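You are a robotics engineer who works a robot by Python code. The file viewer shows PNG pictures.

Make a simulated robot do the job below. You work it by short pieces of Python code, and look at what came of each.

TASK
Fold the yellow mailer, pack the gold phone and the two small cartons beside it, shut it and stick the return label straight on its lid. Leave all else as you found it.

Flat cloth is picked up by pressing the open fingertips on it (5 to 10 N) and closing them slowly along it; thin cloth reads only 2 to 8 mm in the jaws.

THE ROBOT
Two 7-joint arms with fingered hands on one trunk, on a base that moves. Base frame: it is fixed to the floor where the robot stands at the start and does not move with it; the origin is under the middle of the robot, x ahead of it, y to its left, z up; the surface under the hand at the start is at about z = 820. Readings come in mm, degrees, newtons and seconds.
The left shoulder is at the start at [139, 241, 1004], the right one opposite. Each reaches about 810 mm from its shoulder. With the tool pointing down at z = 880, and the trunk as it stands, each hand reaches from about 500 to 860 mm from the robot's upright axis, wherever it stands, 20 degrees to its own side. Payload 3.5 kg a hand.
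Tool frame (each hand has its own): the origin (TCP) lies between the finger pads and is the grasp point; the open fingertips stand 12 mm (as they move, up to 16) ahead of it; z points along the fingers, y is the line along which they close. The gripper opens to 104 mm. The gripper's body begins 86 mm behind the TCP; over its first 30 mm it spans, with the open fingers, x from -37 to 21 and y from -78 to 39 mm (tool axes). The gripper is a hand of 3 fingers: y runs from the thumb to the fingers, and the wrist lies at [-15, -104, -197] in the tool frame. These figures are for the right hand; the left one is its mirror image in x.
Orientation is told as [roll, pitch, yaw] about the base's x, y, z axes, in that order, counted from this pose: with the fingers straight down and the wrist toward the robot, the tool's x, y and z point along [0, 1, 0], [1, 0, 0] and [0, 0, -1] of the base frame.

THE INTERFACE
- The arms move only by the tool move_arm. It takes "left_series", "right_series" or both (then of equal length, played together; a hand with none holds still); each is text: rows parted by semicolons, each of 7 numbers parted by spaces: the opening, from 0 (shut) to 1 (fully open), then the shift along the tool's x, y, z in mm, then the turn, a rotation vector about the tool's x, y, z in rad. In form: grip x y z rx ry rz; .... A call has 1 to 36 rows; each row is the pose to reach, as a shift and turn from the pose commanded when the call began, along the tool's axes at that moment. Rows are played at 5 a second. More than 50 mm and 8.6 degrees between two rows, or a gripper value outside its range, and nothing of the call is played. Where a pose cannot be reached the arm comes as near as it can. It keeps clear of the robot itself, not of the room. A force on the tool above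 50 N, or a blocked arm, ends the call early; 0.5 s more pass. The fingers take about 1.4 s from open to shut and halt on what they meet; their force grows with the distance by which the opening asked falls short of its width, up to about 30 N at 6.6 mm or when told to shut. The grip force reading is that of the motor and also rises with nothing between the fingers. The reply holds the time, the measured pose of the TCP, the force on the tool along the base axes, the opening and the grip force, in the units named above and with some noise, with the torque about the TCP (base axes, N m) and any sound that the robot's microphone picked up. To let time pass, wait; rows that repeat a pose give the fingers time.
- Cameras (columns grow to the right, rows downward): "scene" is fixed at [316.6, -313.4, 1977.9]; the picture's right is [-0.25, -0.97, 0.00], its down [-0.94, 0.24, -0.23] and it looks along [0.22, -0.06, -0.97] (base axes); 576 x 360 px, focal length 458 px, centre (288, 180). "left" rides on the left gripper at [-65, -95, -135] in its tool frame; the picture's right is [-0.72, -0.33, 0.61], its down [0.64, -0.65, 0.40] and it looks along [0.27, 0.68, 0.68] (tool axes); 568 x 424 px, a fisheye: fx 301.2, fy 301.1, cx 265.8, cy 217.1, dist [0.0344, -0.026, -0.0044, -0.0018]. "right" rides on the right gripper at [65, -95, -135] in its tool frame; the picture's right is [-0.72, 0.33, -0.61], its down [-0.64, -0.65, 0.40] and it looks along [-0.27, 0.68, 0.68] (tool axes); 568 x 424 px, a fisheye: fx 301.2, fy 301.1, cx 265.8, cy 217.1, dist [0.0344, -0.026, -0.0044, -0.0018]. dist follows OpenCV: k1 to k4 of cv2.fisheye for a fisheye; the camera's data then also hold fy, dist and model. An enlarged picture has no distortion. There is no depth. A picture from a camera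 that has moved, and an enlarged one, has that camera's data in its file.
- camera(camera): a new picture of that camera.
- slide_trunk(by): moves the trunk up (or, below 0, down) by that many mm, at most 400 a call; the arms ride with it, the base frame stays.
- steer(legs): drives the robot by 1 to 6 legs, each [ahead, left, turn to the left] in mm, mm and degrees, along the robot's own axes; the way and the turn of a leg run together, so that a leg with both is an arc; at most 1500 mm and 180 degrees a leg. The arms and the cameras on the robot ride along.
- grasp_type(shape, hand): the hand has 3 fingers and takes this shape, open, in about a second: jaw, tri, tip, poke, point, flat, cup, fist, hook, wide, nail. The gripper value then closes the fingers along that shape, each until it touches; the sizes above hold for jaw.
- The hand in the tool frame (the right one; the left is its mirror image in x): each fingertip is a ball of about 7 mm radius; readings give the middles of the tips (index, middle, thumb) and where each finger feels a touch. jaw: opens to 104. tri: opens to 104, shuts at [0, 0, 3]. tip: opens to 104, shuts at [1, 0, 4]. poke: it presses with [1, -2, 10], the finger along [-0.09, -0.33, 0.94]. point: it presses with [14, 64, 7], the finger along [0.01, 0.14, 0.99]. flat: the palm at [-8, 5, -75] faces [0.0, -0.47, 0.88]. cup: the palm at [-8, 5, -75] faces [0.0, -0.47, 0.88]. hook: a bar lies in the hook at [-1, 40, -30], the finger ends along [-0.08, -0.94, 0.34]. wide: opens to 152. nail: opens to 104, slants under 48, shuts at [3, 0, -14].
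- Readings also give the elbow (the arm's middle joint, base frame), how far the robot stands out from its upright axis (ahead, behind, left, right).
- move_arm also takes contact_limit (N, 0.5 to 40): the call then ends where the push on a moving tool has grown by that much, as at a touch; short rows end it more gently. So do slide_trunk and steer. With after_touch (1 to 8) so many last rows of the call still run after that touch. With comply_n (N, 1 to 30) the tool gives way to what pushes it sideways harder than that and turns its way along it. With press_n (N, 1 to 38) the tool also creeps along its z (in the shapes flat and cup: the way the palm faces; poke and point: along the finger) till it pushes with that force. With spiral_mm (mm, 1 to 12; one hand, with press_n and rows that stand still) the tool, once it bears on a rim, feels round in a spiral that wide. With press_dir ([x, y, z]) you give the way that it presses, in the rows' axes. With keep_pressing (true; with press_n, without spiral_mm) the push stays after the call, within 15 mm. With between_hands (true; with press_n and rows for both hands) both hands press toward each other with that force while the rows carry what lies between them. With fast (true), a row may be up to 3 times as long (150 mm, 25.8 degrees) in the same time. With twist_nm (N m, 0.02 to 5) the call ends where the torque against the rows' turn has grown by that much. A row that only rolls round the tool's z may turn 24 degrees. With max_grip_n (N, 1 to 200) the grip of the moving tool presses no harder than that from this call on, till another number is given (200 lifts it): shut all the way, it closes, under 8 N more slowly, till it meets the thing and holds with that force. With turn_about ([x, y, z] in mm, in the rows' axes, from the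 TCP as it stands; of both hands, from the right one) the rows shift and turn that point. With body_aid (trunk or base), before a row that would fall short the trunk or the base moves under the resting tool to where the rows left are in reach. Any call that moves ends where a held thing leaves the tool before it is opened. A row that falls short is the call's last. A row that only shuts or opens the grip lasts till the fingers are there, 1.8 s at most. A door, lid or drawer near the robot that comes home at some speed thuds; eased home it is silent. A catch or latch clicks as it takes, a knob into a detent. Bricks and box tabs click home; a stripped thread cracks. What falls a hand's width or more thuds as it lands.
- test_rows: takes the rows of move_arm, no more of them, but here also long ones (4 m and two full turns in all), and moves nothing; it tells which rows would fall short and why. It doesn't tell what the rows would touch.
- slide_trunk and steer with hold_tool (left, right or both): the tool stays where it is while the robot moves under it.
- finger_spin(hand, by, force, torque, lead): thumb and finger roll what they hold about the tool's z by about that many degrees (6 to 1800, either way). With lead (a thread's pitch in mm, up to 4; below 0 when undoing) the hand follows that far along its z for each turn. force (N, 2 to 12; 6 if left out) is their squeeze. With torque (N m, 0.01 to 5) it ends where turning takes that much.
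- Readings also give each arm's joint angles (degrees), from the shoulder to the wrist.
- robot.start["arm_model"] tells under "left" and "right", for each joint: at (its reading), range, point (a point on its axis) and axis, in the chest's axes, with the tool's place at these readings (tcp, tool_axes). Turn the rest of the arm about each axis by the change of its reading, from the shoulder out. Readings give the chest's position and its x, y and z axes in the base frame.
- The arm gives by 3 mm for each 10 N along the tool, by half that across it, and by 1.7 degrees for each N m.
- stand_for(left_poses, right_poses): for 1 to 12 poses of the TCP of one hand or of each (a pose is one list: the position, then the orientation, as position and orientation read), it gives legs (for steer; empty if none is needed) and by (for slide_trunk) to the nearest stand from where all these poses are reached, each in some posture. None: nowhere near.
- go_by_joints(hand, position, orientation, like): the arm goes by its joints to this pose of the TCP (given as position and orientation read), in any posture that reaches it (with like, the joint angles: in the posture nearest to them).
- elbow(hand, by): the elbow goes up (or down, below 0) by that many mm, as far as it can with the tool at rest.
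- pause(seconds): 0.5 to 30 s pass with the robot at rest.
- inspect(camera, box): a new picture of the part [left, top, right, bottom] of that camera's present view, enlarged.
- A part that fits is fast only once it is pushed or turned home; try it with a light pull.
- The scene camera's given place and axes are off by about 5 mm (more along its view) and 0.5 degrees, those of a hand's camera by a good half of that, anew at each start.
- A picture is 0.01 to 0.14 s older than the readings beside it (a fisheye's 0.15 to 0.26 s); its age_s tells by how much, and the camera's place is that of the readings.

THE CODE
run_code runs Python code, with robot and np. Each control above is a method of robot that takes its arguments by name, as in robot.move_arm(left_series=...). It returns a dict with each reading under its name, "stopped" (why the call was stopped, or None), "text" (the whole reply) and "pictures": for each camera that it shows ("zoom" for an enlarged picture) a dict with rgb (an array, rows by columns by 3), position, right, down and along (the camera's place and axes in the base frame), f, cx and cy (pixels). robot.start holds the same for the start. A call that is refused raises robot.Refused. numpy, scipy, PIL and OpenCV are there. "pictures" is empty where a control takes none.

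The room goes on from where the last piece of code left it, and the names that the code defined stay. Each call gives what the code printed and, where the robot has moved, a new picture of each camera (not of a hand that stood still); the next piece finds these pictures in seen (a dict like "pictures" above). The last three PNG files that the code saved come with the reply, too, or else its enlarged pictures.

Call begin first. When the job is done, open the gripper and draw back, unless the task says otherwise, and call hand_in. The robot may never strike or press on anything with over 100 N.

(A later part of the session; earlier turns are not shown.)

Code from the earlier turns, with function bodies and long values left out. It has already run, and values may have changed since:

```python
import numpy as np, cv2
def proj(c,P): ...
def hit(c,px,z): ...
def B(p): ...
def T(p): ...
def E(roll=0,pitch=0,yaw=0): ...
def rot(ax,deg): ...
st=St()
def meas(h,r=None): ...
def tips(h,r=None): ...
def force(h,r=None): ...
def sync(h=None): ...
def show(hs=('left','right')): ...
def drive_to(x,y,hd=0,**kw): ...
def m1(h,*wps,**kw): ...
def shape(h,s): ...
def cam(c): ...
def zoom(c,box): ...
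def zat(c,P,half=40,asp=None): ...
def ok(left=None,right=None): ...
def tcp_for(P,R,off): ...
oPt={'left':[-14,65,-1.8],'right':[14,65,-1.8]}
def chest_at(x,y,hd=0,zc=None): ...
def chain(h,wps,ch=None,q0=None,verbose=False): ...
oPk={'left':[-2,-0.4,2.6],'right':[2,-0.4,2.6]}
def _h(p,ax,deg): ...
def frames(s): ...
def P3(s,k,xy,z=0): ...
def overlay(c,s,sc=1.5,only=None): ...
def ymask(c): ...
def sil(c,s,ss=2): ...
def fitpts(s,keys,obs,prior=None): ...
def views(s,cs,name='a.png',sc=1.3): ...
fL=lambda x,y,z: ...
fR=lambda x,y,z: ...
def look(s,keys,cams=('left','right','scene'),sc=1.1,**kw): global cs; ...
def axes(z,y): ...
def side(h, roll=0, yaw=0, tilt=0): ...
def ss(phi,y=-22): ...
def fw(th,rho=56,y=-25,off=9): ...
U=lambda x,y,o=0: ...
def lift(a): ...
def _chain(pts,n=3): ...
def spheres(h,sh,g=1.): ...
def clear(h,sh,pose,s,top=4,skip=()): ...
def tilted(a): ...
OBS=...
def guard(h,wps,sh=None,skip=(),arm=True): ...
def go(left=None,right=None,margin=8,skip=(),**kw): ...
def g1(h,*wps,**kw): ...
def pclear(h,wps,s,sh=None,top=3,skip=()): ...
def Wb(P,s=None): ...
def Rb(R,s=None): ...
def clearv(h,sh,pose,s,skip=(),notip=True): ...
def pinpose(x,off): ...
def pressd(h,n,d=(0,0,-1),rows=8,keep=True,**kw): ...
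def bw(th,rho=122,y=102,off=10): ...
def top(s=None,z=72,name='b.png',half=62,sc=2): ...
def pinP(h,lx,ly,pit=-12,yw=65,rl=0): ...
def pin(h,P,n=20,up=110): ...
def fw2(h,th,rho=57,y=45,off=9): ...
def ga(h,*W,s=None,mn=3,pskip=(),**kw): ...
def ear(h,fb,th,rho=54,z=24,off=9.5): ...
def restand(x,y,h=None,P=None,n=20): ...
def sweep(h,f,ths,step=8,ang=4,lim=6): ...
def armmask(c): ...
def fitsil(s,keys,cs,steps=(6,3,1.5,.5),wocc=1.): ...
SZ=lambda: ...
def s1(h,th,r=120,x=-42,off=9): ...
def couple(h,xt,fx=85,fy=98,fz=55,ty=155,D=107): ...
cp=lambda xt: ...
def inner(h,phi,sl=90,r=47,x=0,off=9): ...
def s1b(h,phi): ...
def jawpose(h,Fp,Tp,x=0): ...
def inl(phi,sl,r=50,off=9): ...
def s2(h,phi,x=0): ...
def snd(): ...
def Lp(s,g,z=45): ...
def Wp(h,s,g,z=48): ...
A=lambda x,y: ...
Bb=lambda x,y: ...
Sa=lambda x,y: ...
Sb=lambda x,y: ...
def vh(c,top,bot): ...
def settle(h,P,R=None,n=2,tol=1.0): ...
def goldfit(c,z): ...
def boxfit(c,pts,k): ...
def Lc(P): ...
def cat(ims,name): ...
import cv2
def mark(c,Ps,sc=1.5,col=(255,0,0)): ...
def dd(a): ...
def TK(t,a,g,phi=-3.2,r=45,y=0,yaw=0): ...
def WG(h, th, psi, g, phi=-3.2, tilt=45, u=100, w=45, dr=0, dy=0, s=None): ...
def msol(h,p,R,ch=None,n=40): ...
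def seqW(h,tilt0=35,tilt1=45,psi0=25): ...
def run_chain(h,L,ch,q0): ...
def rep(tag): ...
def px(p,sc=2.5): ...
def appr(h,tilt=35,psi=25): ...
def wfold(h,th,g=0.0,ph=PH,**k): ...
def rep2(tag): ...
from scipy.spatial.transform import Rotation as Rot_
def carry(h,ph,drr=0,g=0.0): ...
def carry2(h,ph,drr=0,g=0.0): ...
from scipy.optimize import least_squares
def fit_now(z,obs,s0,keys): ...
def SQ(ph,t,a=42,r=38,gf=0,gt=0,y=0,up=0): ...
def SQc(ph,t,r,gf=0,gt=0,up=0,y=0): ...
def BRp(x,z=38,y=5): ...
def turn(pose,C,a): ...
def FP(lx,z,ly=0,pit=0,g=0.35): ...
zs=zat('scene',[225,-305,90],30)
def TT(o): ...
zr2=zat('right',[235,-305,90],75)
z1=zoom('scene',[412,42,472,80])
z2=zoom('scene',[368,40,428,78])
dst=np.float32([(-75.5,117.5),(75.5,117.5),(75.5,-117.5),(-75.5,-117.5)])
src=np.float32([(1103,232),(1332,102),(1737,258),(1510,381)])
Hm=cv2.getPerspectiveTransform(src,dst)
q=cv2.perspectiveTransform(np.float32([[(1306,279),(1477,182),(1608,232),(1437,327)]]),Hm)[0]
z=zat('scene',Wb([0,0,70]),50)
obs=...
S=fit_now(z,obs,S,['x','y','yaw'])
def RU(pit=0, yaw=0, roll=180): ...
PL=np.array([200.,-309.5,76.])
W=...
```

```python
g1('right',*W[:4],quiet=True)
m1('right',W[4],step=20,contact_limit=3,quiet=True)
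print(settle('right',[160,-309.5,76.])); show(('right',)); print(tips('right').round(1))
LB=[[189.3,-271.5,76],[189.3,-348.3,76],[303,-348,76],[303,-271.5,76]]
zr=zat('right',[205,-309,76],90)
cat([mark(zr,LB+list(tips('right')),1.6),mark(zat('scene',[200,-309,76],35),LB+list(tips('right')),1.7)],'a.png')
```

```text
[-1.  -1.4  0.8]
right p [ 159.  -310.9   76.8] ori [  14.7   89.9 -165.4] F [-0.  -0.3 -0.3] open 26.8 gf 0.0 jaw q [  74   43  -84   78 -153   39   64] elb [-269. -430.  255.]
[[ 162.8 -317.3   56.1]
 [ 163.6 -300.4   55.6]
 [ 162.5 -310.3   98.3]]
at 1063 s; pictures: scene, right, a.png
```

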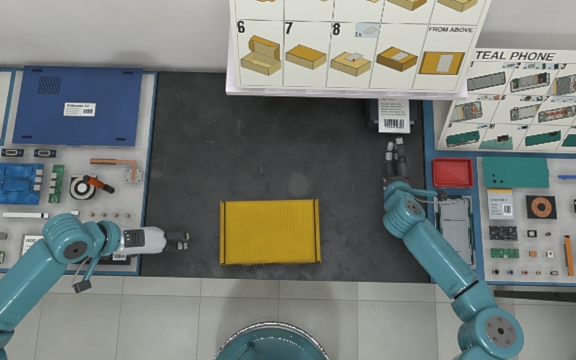

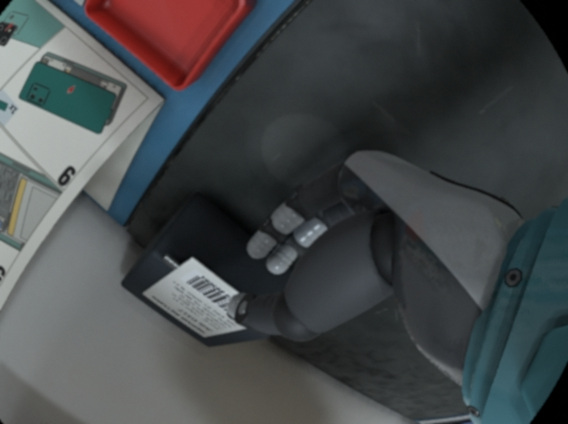

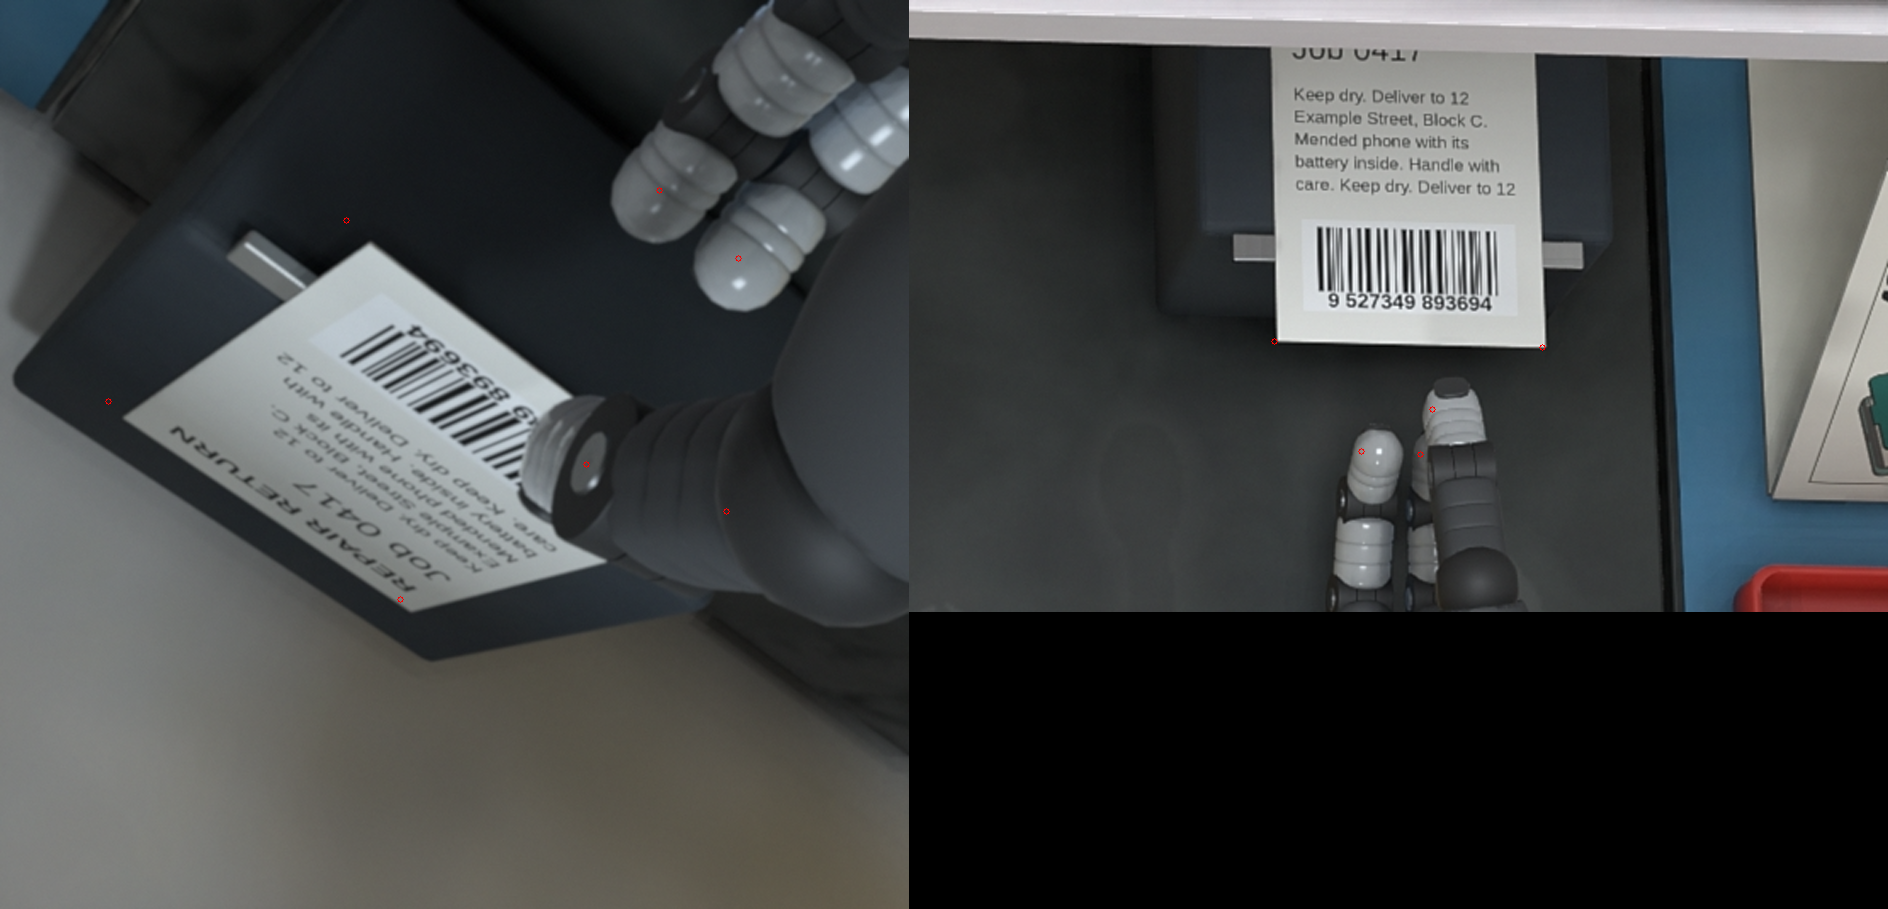

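```python
def labfit(c,pts,sc,x0=(246,-310,76,0),free=(0,1,2,3)):
    # pts: dict corner->px ; label centre x,y,z,yaw
    C={'FL':(-57,38),'FR':(-57,-38),'BR':(57,-38),'BL':(57,38)}
    def f(v):
        w=np.array(x0,float); w[list(free)]=v; r=[]
        for k,p in pts.items():
            P=w[:3]+rot('z',w[3])@np.array([*C[k],0]); r+=list(np.array(proj(c,B(P)))-np.array(px(p,sc)))
        return np.array(r)
    o=least_squares(f,np.array(x0,float)[list(free)]); return o.x.round(1),o.fun.round(1)
print(labfit(zr,{'FR':(371,243),'BR':(123,417),'BL':(413,611)},1.6))
print(labfit(zr2,{'FL':(138,315),'FR':(370,459),'BR':(438,289),'BL':(279,174)},1.0))
print(TT([(zs,px((711,504),1.8)),(zr,px((371,243),1.6))]))
print(TT([(zr2,(370,459)),(zr,px((371,243),1.6))]),TT([(zr2,(438,289)),(zr,px((123,417),1.6))]))
```

```text
(array([ 245.5, -305.7,   77. ,   -0. ]), array([-0.1, -0. ,  0.4, -0.4, -0.3,  0.5]))
(array([ 2.464e+02, -3.085e+02,  7.540e+01,  2.000e-01]), array([ 0.2,  0.4, -0.6,  0.2,  0.2, -0.4,  0.3, -0.3]))
(array([ 186.9, -346.2,   79.3]), array([2.5, 2.5]))
(array([ 182.7, -344.9,   80.6]), array([0.3, 0.3])) (array([ 294.3, -344.7,   80. ]), array([0.1, 0.1]))
at 1063 s; pictures: none, as the robot has not moved
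```

```python
off=st.cmd['right'][0]-meas('right')[0]; print(off.round(1))
RL0=st.cmd['right'][1].copy()
m1('right',[196.5,-306.5,76.3],step=6,contact_limit=2,quiet=True); print(st.last['stopped'])
print(settle('right',[196.5,-306.5,76.3],tol=0.8))
p=st.cmd['right'][0].copy()
for g in (0.15,0.09,0.05):
    m1('right',(p,RL0,g),None,None,quiet=True,max_grip_n=12); print(g,st.last['right_opening'],force('right').round(1),st.last.get('right_touch'),tips('right')[:,2].round(1))
    if st.last.get('right_touch'): break
zr=zat('right',[205,-309,76],70)
cat([mark(zr,[],1.6),mark(zat('scene',[200,-309,76],35),[],1.7)],'a.png')
```

```text
[ 1.3  1.6 -0.3]
None
[ 0.4 -0.3 -0.1]
0.15 15.1 [ 0.1  0.  -0.3] None [61.2 61.7 93.3]
0.09 9.8 [-0.2 -0.6  0.4] None [63.6 65.  87.8]
0.05 5.3 [-0.6 -0.1 -0.1] None [66.9 66.7 86.7]
at 1071 s; pictures: scene, right, a.png
```

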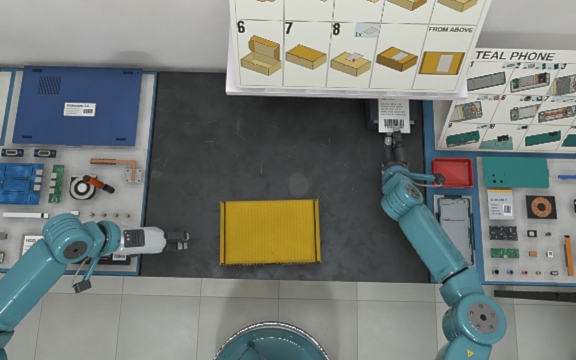

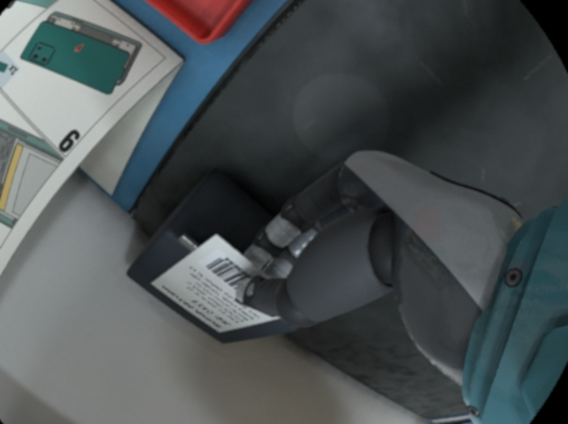

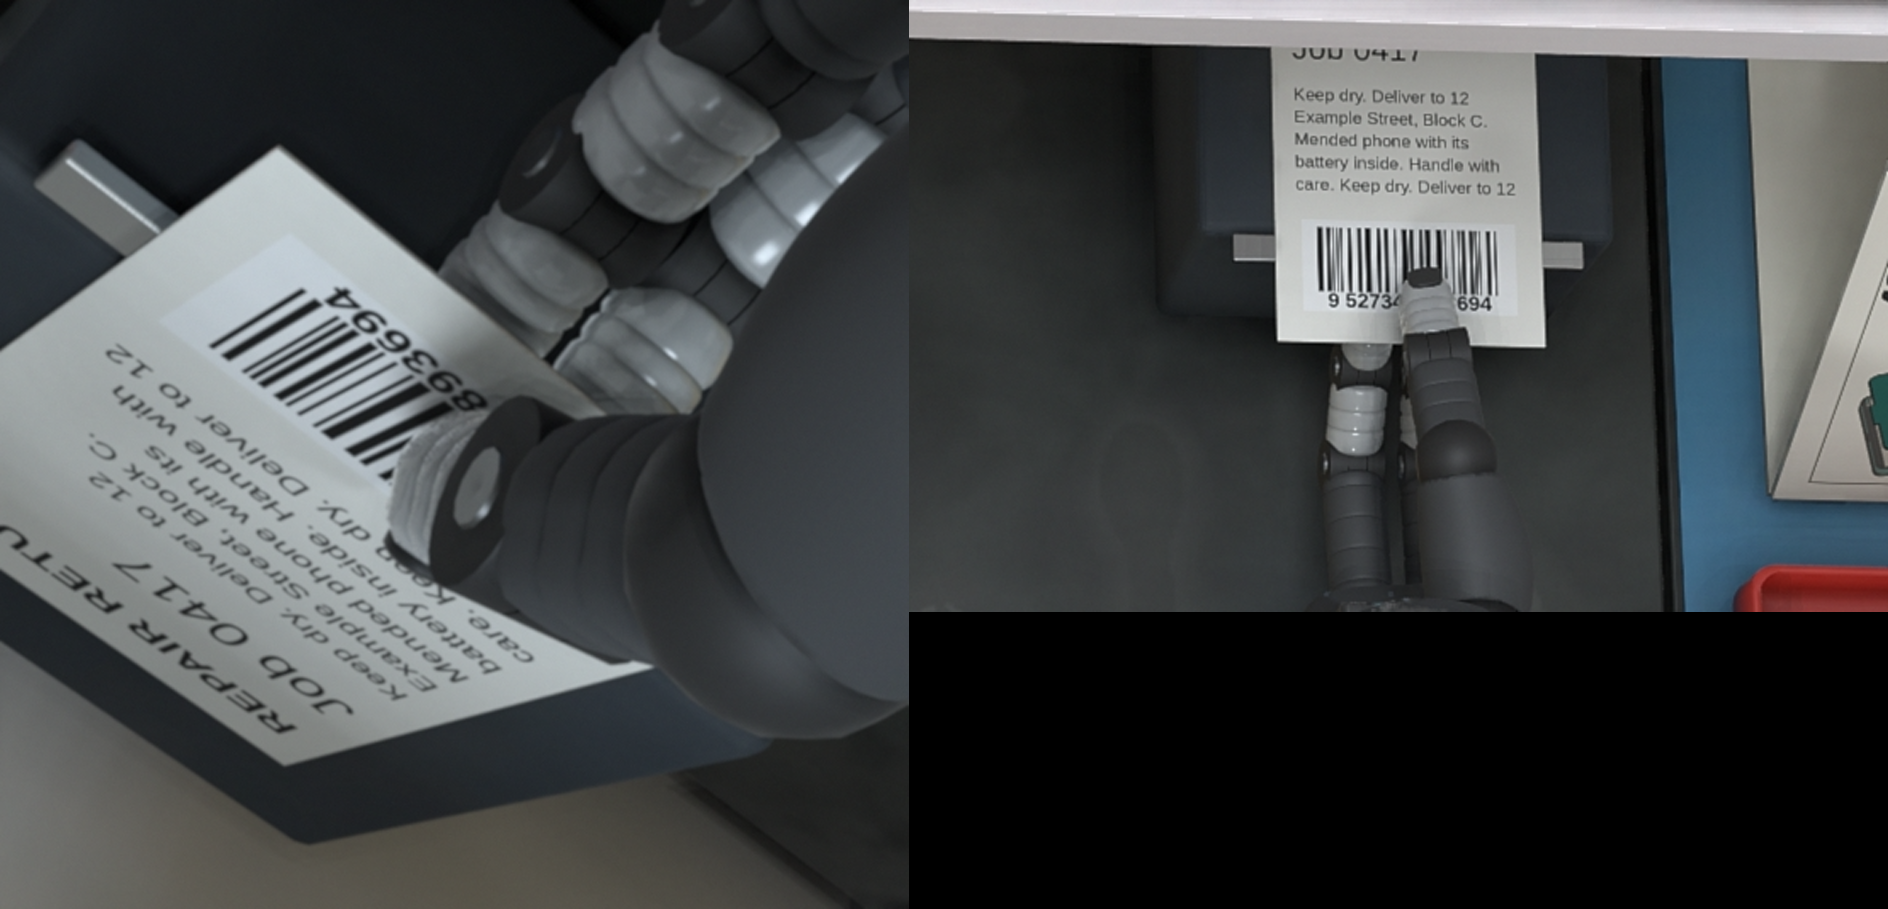

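```python
m1('right',(p,RL0,0.0),None,None,None,None,None,max_grip_n=15); print(tips('right').round(1))
z0=zat('right',[235,-309,76],85)
for d in ((0,2),(-1,5),(-2,9)):
    m1('right',p+[d[0],0,d[1]],None,None,step=1.5,quiet=True); print(d,force('right').round(1),np.round(st.last['right_ft_torque'],2),st.last.get('right_touch'),st.last['stopped']); snd()
    if np.linalg.norm(force('right'))>8: break
zr=zat('right',[235,-309,76],85)
cat([mark(z0,[],1.1),mark(zr,[],1.1),mark(zat('scene',[220,-309,76],35),[],1.2)],'a.png')
```

```text
right p [ 196.9 -306.9   76.1] ori [  16.2   89.9 -164.1] F [ 0.5 -0.4  0.3] open 0.3 gf 15.0 jaw q [  77   36  -86   65 -147   34   58] elb [-247. -398.  258.]
  >> None ['right_touch: [[4.8, -0.3, 3.1], [-11.0, 0.2, 2.5], [-0.3, -1.8, 2.0]]']
[[ 200.2 -312.1   72.8]
 [ 200.  -296.1   70.6]
 [ 199.4 -307.4   82.3]]
(0, 2) [-0.5 -0.  -0.8] [0.03 0.03 0.04] [[4.8, 0.3, 3.3], [-10.8, -0.7, 2.3], [-0.2, -0.9, 1.8]] None
(-1, 5) [ 2.  -0.9  0.1] [0.   0.01 0.02] [[4.8, -0.7, 2.9], [-11.4, 0.3, 2.1], [-0.1, -1.0, 1.7]] None
(-2, 9) [0.  0.3 0.4] [-0.03  0.   -0.01] [[4.9, 0.7, 2.3], [-10.9, -0.1, 2.0], [0.1, -1.1, 2.0]] None
at 1079 s; pictures: scene, right, a.png
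```

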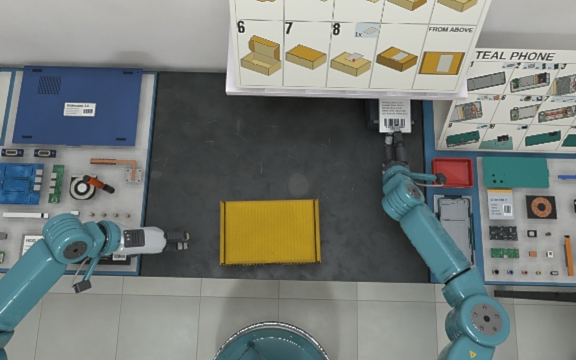

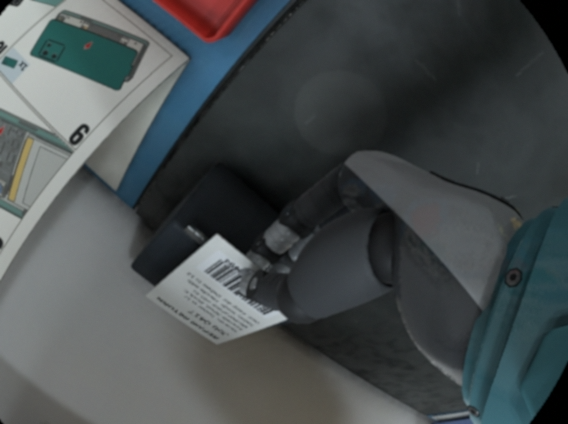

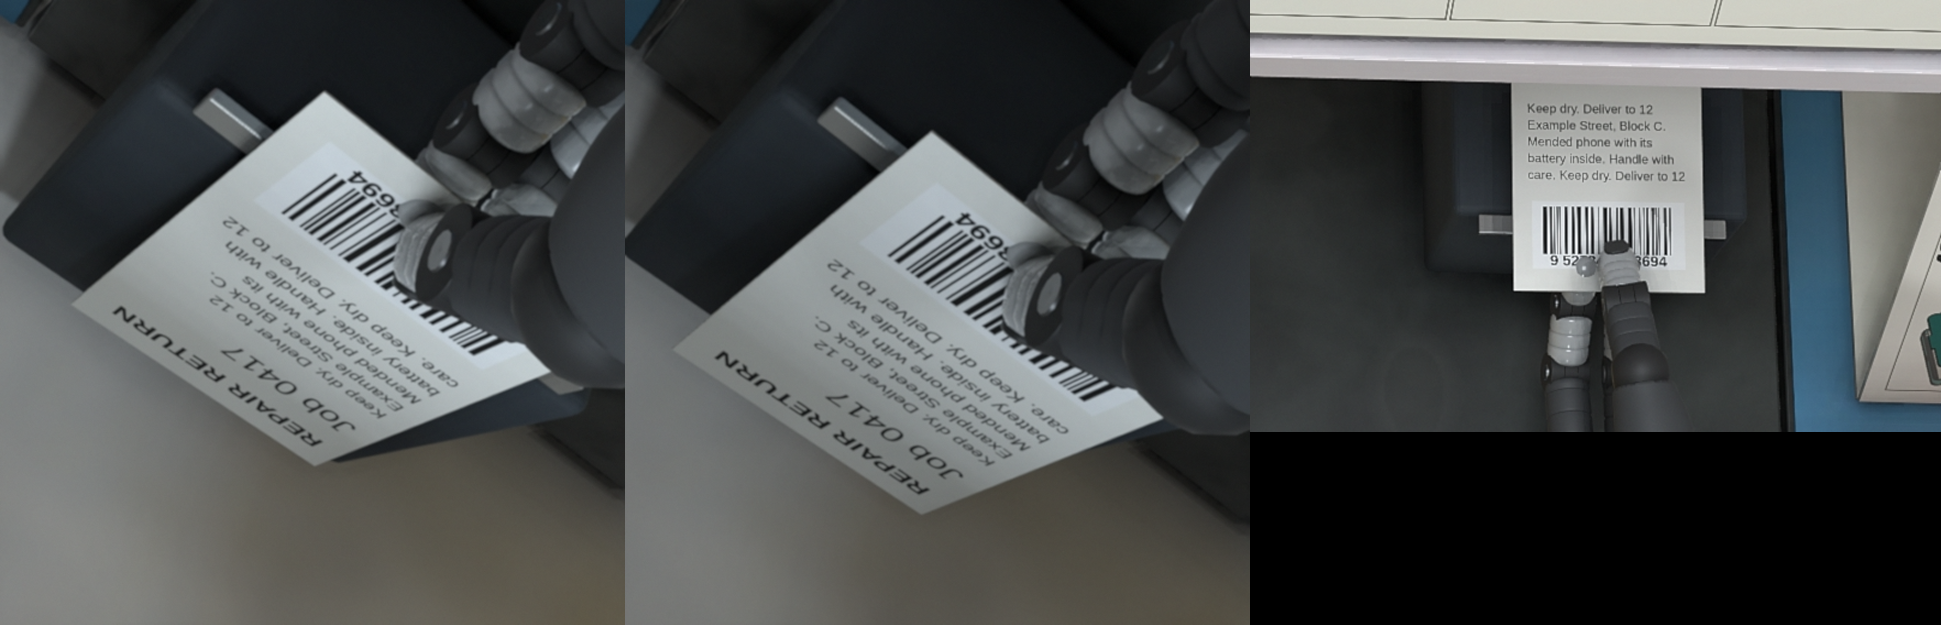

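```python
m1('right',p+[-10,0,30],step=5,quiet=True,max_grip_n=9)
g1('right',[60,-290,120],step=15,quiet=True,skip=('printer',))
print(st.last['stopped'],st.last['right_finger_force'],st.last.get('right_touch'))
drive_to(-640,-40)
sync(); show()
zr=zat('right',meas('right')[0]+[45,0,5],100); zs=zat('scene',meas('right')[0]+[40,0,5],32)
cat([mark(zr,[],1.5),mark(zs,[],1.8)],'a.png')
```

```text
None 9.1 [[6.4, -0.6, 2.3], [-11.2, -0.9, 2.8], [0.9, 0.3, 3.2]]
robot at [-640.  -41.    0.] 0.3 None
left p [-188.4  202.   148.9] ori [ -0.1   0.1 -79.7] F [-0.   0.1 -0.3] open 96.5 gf 0.0 jaw q [ 79  65 -66 108 108 -69 -42] elb [-422.  464.  314.]
right p [ -11.7 -322.4  118.6] ori [   8.5   89.9 -171.1] F [-0.4 -0.4  0.2] open 0.1 gf 9.2 jaw q [  74   57  -84  111 -159   57   75] elb [-389. -518.  276.]
  >> None ['right_touch: [[6.0, -0.3, 2.8], [-12.1, -0.2, 3.7], [0.1, -1.2, 2.9]]']
at 1086 s; pictures: scene, right, left, a.png
```

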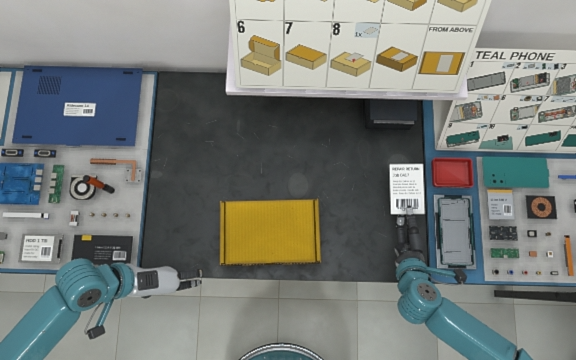

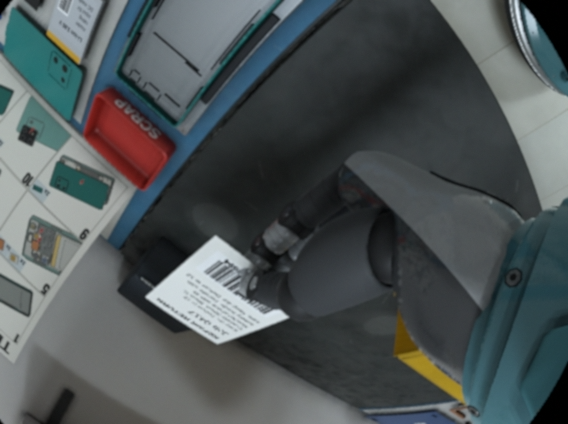

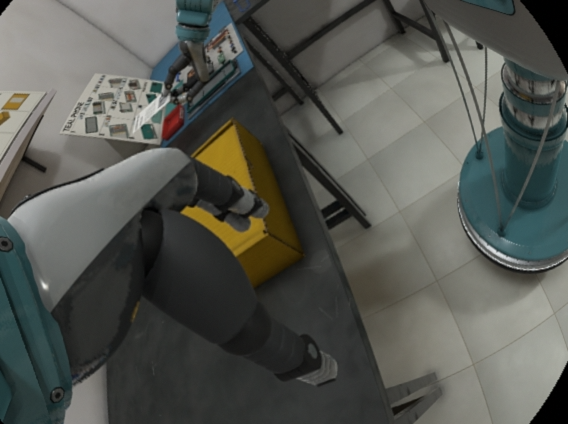

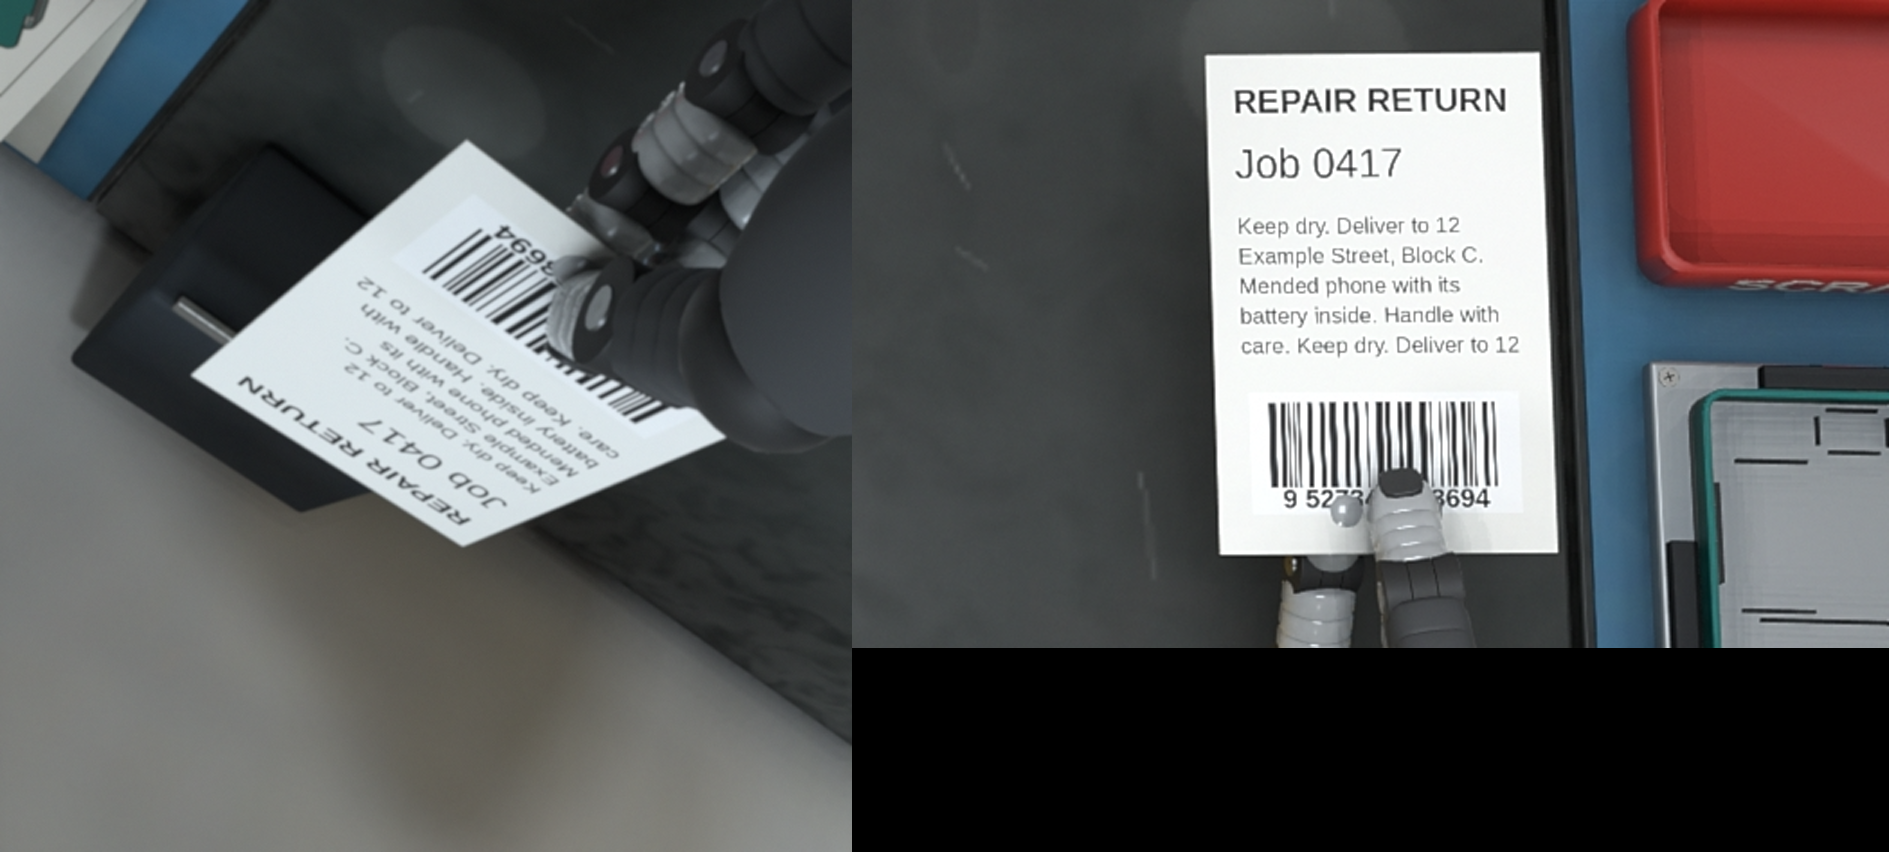

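```python
LC={'FL':(-57,38),'FR':(-57,-38),'BR':(57,-38),'BL':(57,38)}
def lab6(obs,P0,R0=np.eye(3),shift=None):
    def pose(v): return P0+v[:3], Rot_.from_rotvec(np.radians(v[3:6])).as_matrix()@R0
    def f(v):
        P,R=pose(v); r=[]
        for i,(c,pts,sc) in enumerate(obs):
            d=np.zeros(3) if (shift is None or i!=shift) else v[6:9]
            for k,p in pts.items(): r+=list(np.array(proj(c,B(P+d+R@[*LC[k],0])))-np.array(px(p,sc)))
        if shift is not None: r+=list(v[6:9]*0.25)
        return np.array(r)
    o=least_squares(f,np.zeros(6 if shift is None else 9)); P,R=pose(o.x)
    print('label c',P.round(1),'ypr',Rot_.from_matrix(R).as_euler('ZYX',degrees=True).round(1),'shift',o.x[6:].round(1),'res',np.abs(o.fun).max().round(1))
    return P,R
pm,Rm=meas('right')[:2]
oR=(zr,{'FR':(467,140),'BR':(191,375),'BL':(464,546)},1.5)
oS=(zs,{'FL':(1220-852,554),'FR':(1558-852,552),'BR':(1539-852,52),'BL':(1205-852,56)},1.8)
P_,R_=lab6([oR,oS],pm+[48,0,8],shift=1)
inH=(Rm.T@(P_-pm),Rm.T@R_); print(inH[0].round(1)); print(inH[1].round(3))
P2,R2=lab6([oR],P_,R_)
```

```text
label c [  36.5 -319.9  126.7] ypr [ 1.5 -6.4 -1.6] shift [-3.  -1.4  3.4] res 0.9
[-2.1 -8.2 48.2]
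[[-0.019 -0.999 -0.026]
 [-0.113  0.028 -0.993]
 [ 0.993 -0.016 -0.113]]
label c [  36.7 -319.9  126.6] ypr [ 1.6 -6.3 -1.4] shift [] res 0.0
at 1086 s; pictures: none, as the robot has not moved
```

```python
ZF=73.3   # lid top at the label's far edge
def LP(al,up=0,g=0.0,dx=0,dy=0,dyaw=0,back=0):
    Rl=rot('z',S['yaw']+dyaw)@rot('y',al); far=Wb([57+dx,-20+dy,ZF+up]); c=far-57*Rl[:,0]
    Rh=Rl@inH[1].T; return (c-Rh@inH[0]-back*Rl[:,0],Rh,g)
for al in (12,14,16,18,20):
    print(al,LP(al)[0].round(0),clear('right','jaw',LP(al,g=0.0),S,5),'|',clear('right','jaw',LP(al,g=0.1),S,5))
W=[([-60,-250,150],LP(16)[1]),LP(16,40),LP(16,5)]
print(ok(right=W+[LP(16,0),LP(16,0,back=40)]),pclear('right',W,S))
print(oPk,oPt)
```

```text
12 [-110.  -30.   93.] middle/F:-7 middle/lid:-3 middle/tk:-2 index/F:2 index/lid:6 | middle/lid:-7 middle/F:-6 middle/tk:-5 index/F:-1 index/lid:2
14 [-109.  -30.   96.] middle/F:-4 middle/lid:1 middle/tk:3 index/F:6 index/lid:10 | middle/F:-5 middle/lid:-2 middle/tk:-1 index/F:3 index/lid:6
16 [-108.  -30.  100.] middle/F:1 middle/lid:5 middle/tk:7 index/F:11 index/lid:14 | middle/F:-2 middle/lid:2 middle/tk:3 index/F:8 index/lid:9
18 [-107.  -30.  103.] middle/F:5 middle/lid:10 middle/tk:11 index/F:16 index/lid:17 | middle/F:3 middle/lid:6 middle/tk:8 index/F:12 index/lid:13
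20 [-106.  -30.  107.] middle/F:10 middle/lid:14 middle/tk:15 index/F:20 index/lid:21 | middle/F:7 middle/lid:11 middle/tk:12 index/lid:16 index/F:17
True [('middle/F', (6.0, '26/26')), ('middle/lid', (10.0, '26/26')), ('middle/tk', (11.0, '26/26'))]
{'left': [-2, -0.4, 2.6], 'right': [2, -0.4, 2.6]} {'left': [-14, 65, -1.8], 'right': [14, 65, -1.8]}
at 1089 s; pictures: scene
```

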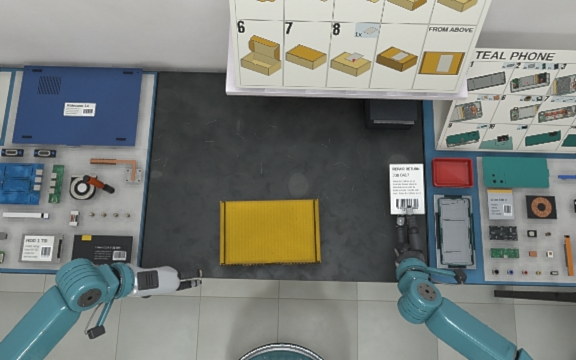

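```python
AL=18
g1('right',([-70,-250,165],LP(AL)[1]),LP(AL,50),step=25,quiet=True)
m1('right',LP(AL,10),step=6,contact_limit=2,quiet=True); print(st.last['stopped'])
print(settle('right',LP(AL,10)[0])); show()
z=zat('scene',Wb([0,0,70]),50); cat([mark(z,[],2.5)],'b.png')
zr=zat('right',Wb([0,-20,95]),110); cat([mark(zr,[],1.5)],'a.png')
```

```text
None
[-0.4 -0.3 -0.7]
left p [-188.4  200.5  149.7] ori [ -0.1   0.1 -79.7] F [0.4 0.3 0. ] open 96.5 gf 0.1 jaw q [ 79  65 -66 108 108 -69 -42] elb [-422.  464.  314.]
right p [-107.7  -29.9  112.7] ori [ -2.9  65.6 178.6] F [ 0.8 -0.5 -0.1] open 0.1 gf 8.7 jaw q [  85   10  -88  101 -132   91   89] elb [-267. -301.  285.]
  >> None ['right_touch: [[5.7, -0.4, 3.3], [-11.3, -0.1, 4.0], [0.6, -1.4, 3.5]]']
at 1098 s; pictures: scene, right, b.png, a.png
```

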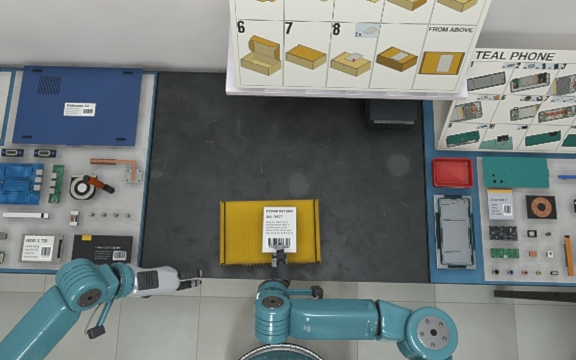

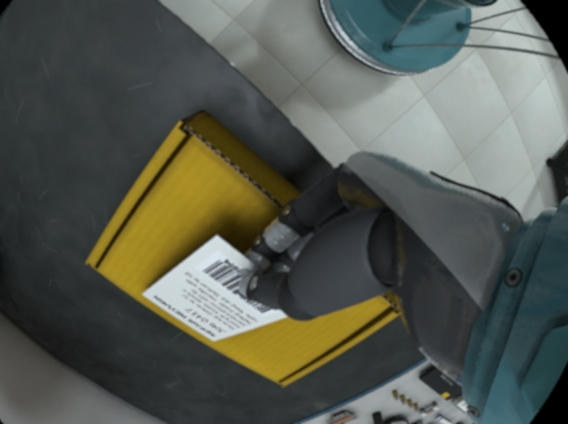

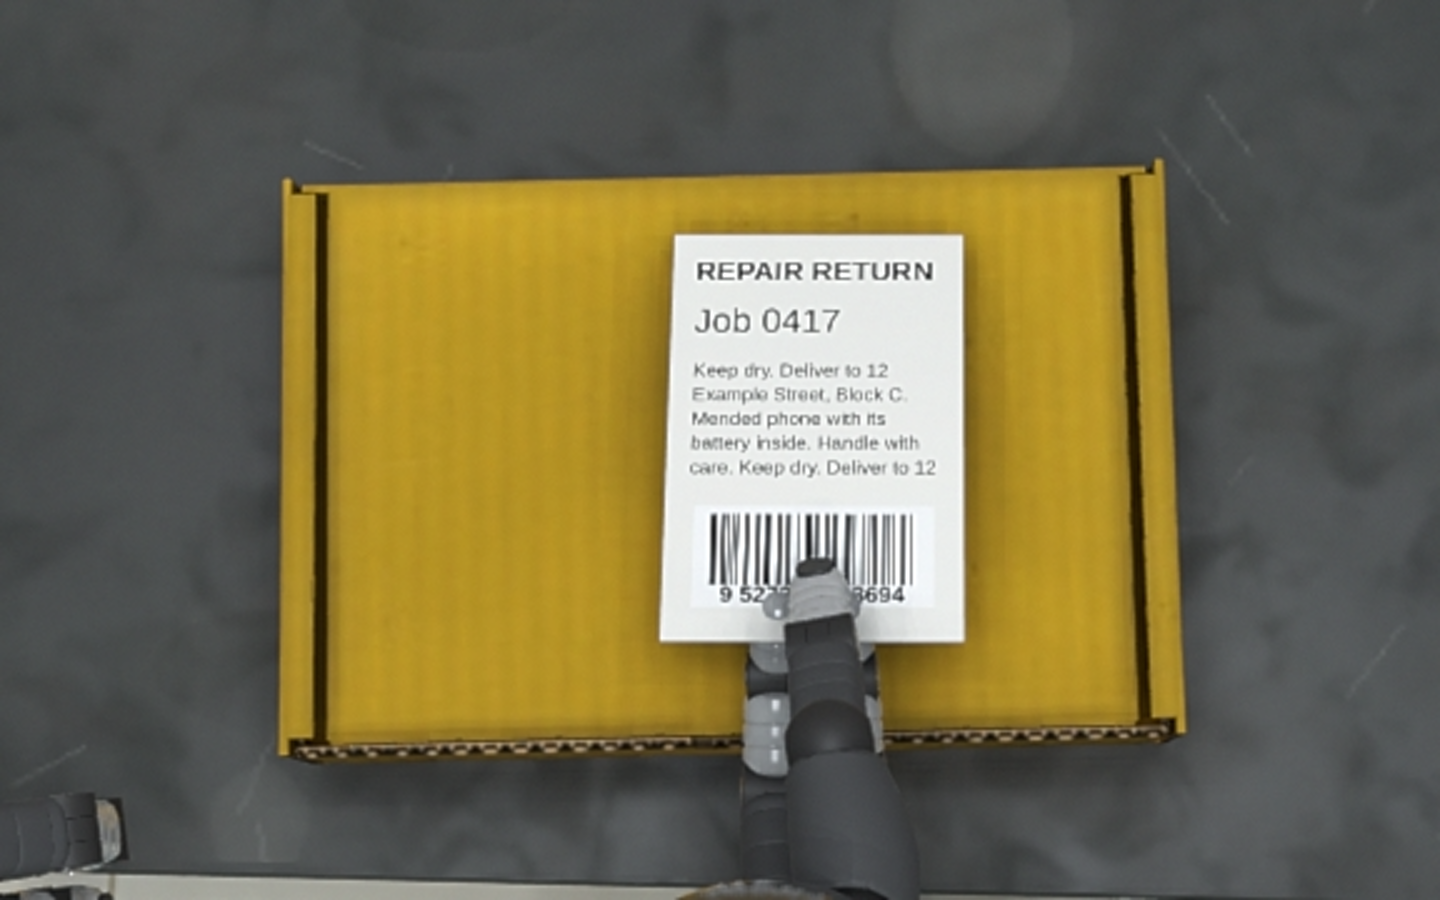

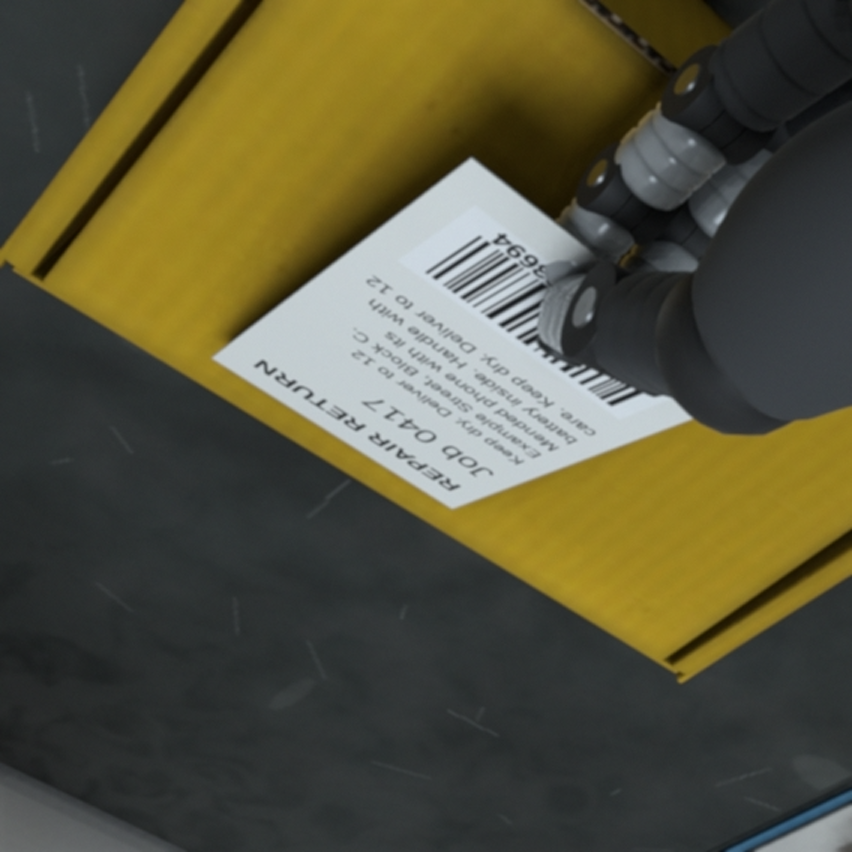

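```python
pm,Rm=meas('right')[:2]
oR=(zr,{'FR':(471,158),'BR':(213,357),'BL':(452,509)},1.5)
oS=(z,{'FL':(660,641),'FR':(964,641),'BR':(963,235),'BL':(675,235)},2.5)
P_,R_=lab6([oR,oS],pm+Rm@inH[0],Rm@inH[1],shift=1)
P2,R2=lab6([oR],P_,R_)
for k in LC: print(k,Lc(P_+R_@[*LC[k],0]).round(1),'scene@z',Lc(T(hit(z,px(oS[1][k]),820+(P_+R_@[*LC[k],0])[2]))).round(1))
print('box corners by right cam',Lc(T(hit(zr,px((4,262),1.5),820+75))).round(1),Lc(T(hit(zr,px((683,683),1.5),820+75))).round(1))
inH2=(Rm.T@(P_-pm),Rm.T@R_); print(inH2[0].round(1))
```

```text
label c [-59.1 -27.6  97.9] ypr [ 0.8 17.9 -1. ] shift [-2.1 -1.9  2.3] res 0.7
label c [-59.1 -27.6  97.9] ypr [ 0.9 18.  -0.9] shift [] res 0.0
FL [-49.6  18.5 114.9] scene@z [-51.8  17.1 114.9]
FR [-51.5 -57.5 116.1] scene@z [-53.8 -59.1 116.1]
BR [ 56.9 -60.8  81. ] scene@z [ 55.4 -63.1  81. ]
BL [58.8 15.2 79.8] scene@z [57.4 13.2 79.8]
box corners by right cam [  73.2 -112.6   75. ] [ 74.3 117.9  75. ]
[-1.  -6.6 50.4]
at 1098 s; pictures: none, as the robot has not moved
```

```python
inH=inH2
shape('left','poke')
DX,DY,DYAW=1.3,2.3,0.0
w=LP(AL,5,dx=DX,dy=DY); print(settle('right',w[0],w[1],tol=0.7))
m1('right',None,None,None,quiet=True)
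z=zat('scene',Wb([0,0,70]),50); cat([mark(z,[],2.5)],'b.png')
zr=zat('right',Wb([0,-20,95]),110); cat([mark(zr,[],1.5)],'a.png')
```

```text
[ 0.2 -0.4  0.5]
at 1105 s; pictures: scene, left, b.png, a.png
```

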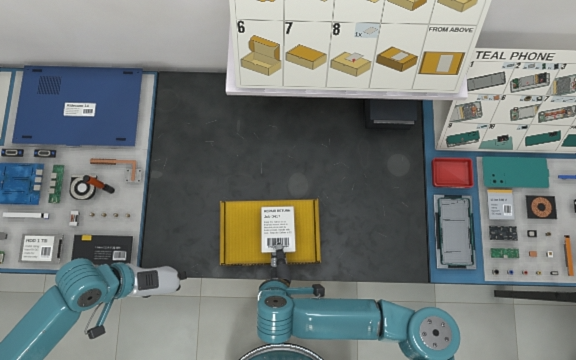

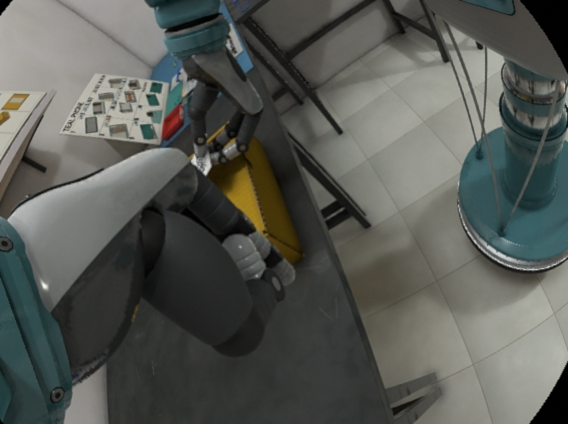

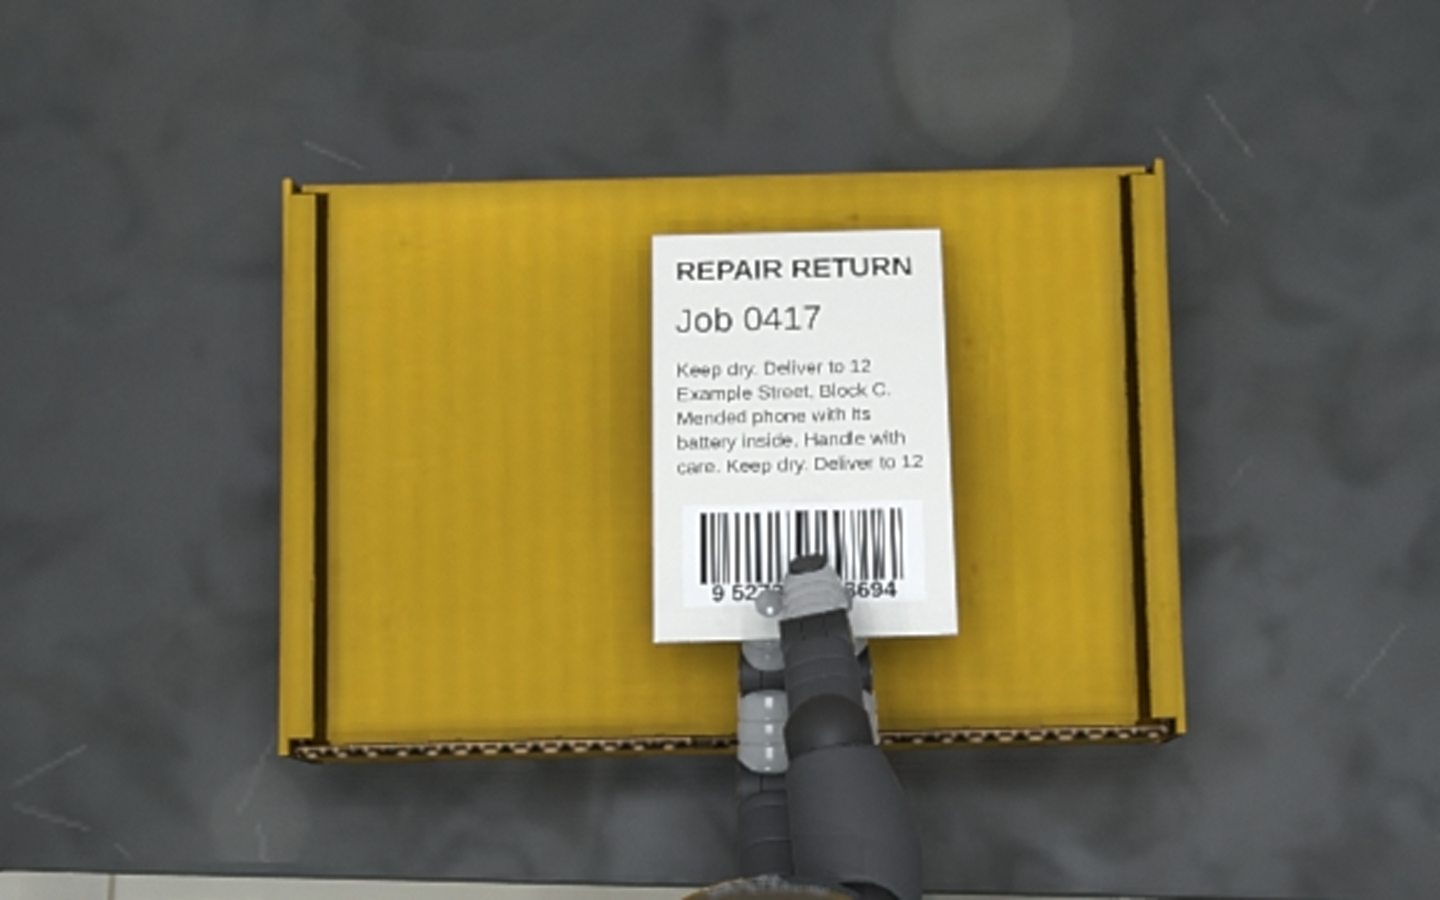

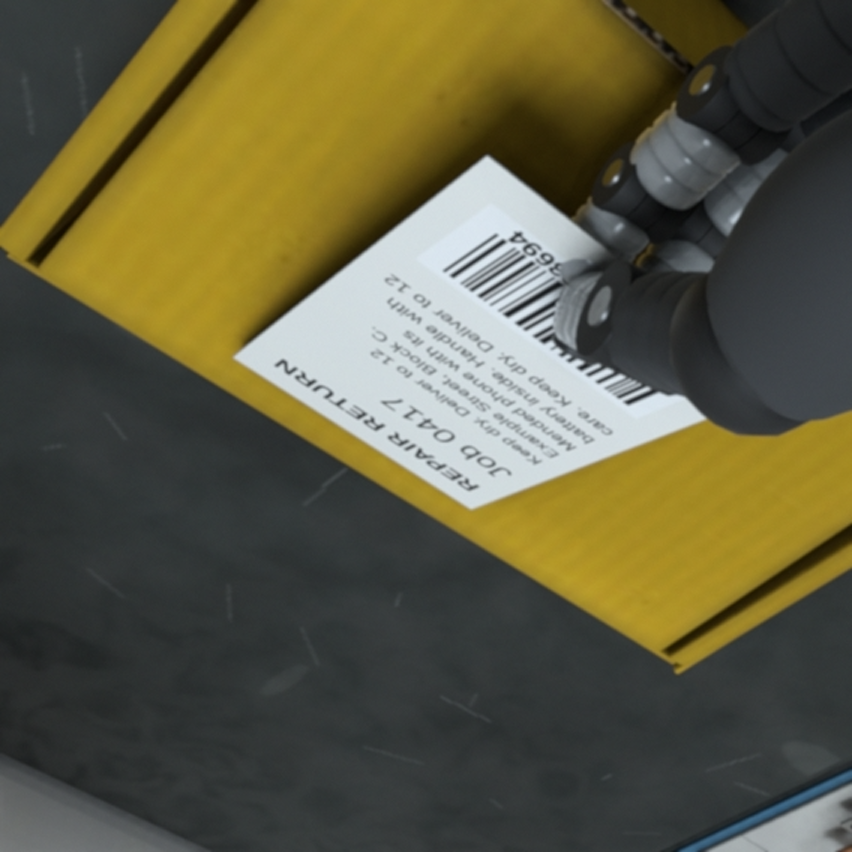

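```python
pm,Rm=meas('right')[:2]
oR=(zr,{'FR':(488,155),'BR':(234,356),'BL':(472,509)},1.5)
oS=(z,{'FL':(654,642),'FR':(958,634),'BR':(939,229),'BL':(652,236)},2.5)
P_,R_=lab6([oR,oS],pm+Rm@inH[0],Rm@inH[1],shift=1)
for k in LC: print(k,Lc(P_+R_@[*LC[k],0]).round(1),'scene@z',Lc(T(hit(z,px(oS[1][k]),820+(P_+R_@[*LC[k],0])[2]))).round(1))
def PKL(lx,ly,zz,yw=80,pit=0):
    R=Rb(E(0,pit,-yw)); return (tcp_for(Wb([lx,ly,zz]),R,oPk['left']),R)
for yw in (85,75,65):
    W=[([-100,150,170],E(0,0,-80)),PKL(48,20,135,yw),PKL(48,-20,105,yw),PKL(48,-20,80,yw)]
    print(yw,ok(left=W),pclear('left',W,S,top=4),guard('left',W))
```

```text
label c [-59.4 -23.8  95.5] ypr [ 3.  17.8  0.7] shift [-1.  -1.8  2.8] res 0.7
FL [-50.9  20.2 113.4] scene@z [-51.9  18.7 113.4]
FR [-50.5 -55.8 112.6] scene@z [-51.8 -57.7 112.6]
BR [ 58.  -54.9  77.6] scene@z [ 57.7 -56.9  77.6]
BL [57.6 21.1 78.5] scene@z [57.5 19.3 78.5]
85 True [('index/lid', (-1.0, '24/24')), ('index/Bk', (18.0, '24/24')), ('thumb/lid', (24.0, '24/24')), ('middle/lid', (29.0, '24/24'))] [((107, 'forearm', 11), 'shelf'), ((164, 'index', 0), 'ltray')]
75 True [('index/lid', (-1.0, '24/24')), ('index/Bk', (18.0, '24/24')), ('thumb/lid', (24.0, '24/24')), ('middle/lid', (29.0, '24/24'))] [((125, 'forearm', 11), 'shelf'), ((164, 'index', 0), 'ltray')]
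65 True [('index/lid', (-1.0, '24/24')), ('index/Bk', (18.0, '24/24')), ('thumb/lid', (24.0, '24/24')), ('middle/lid', (29.0, '24/24'))] [((143, 'wrist', 9), 'shelf'), ((164, 'index', 0), 'ltray')]
at 1105 s; pictures: scene
```

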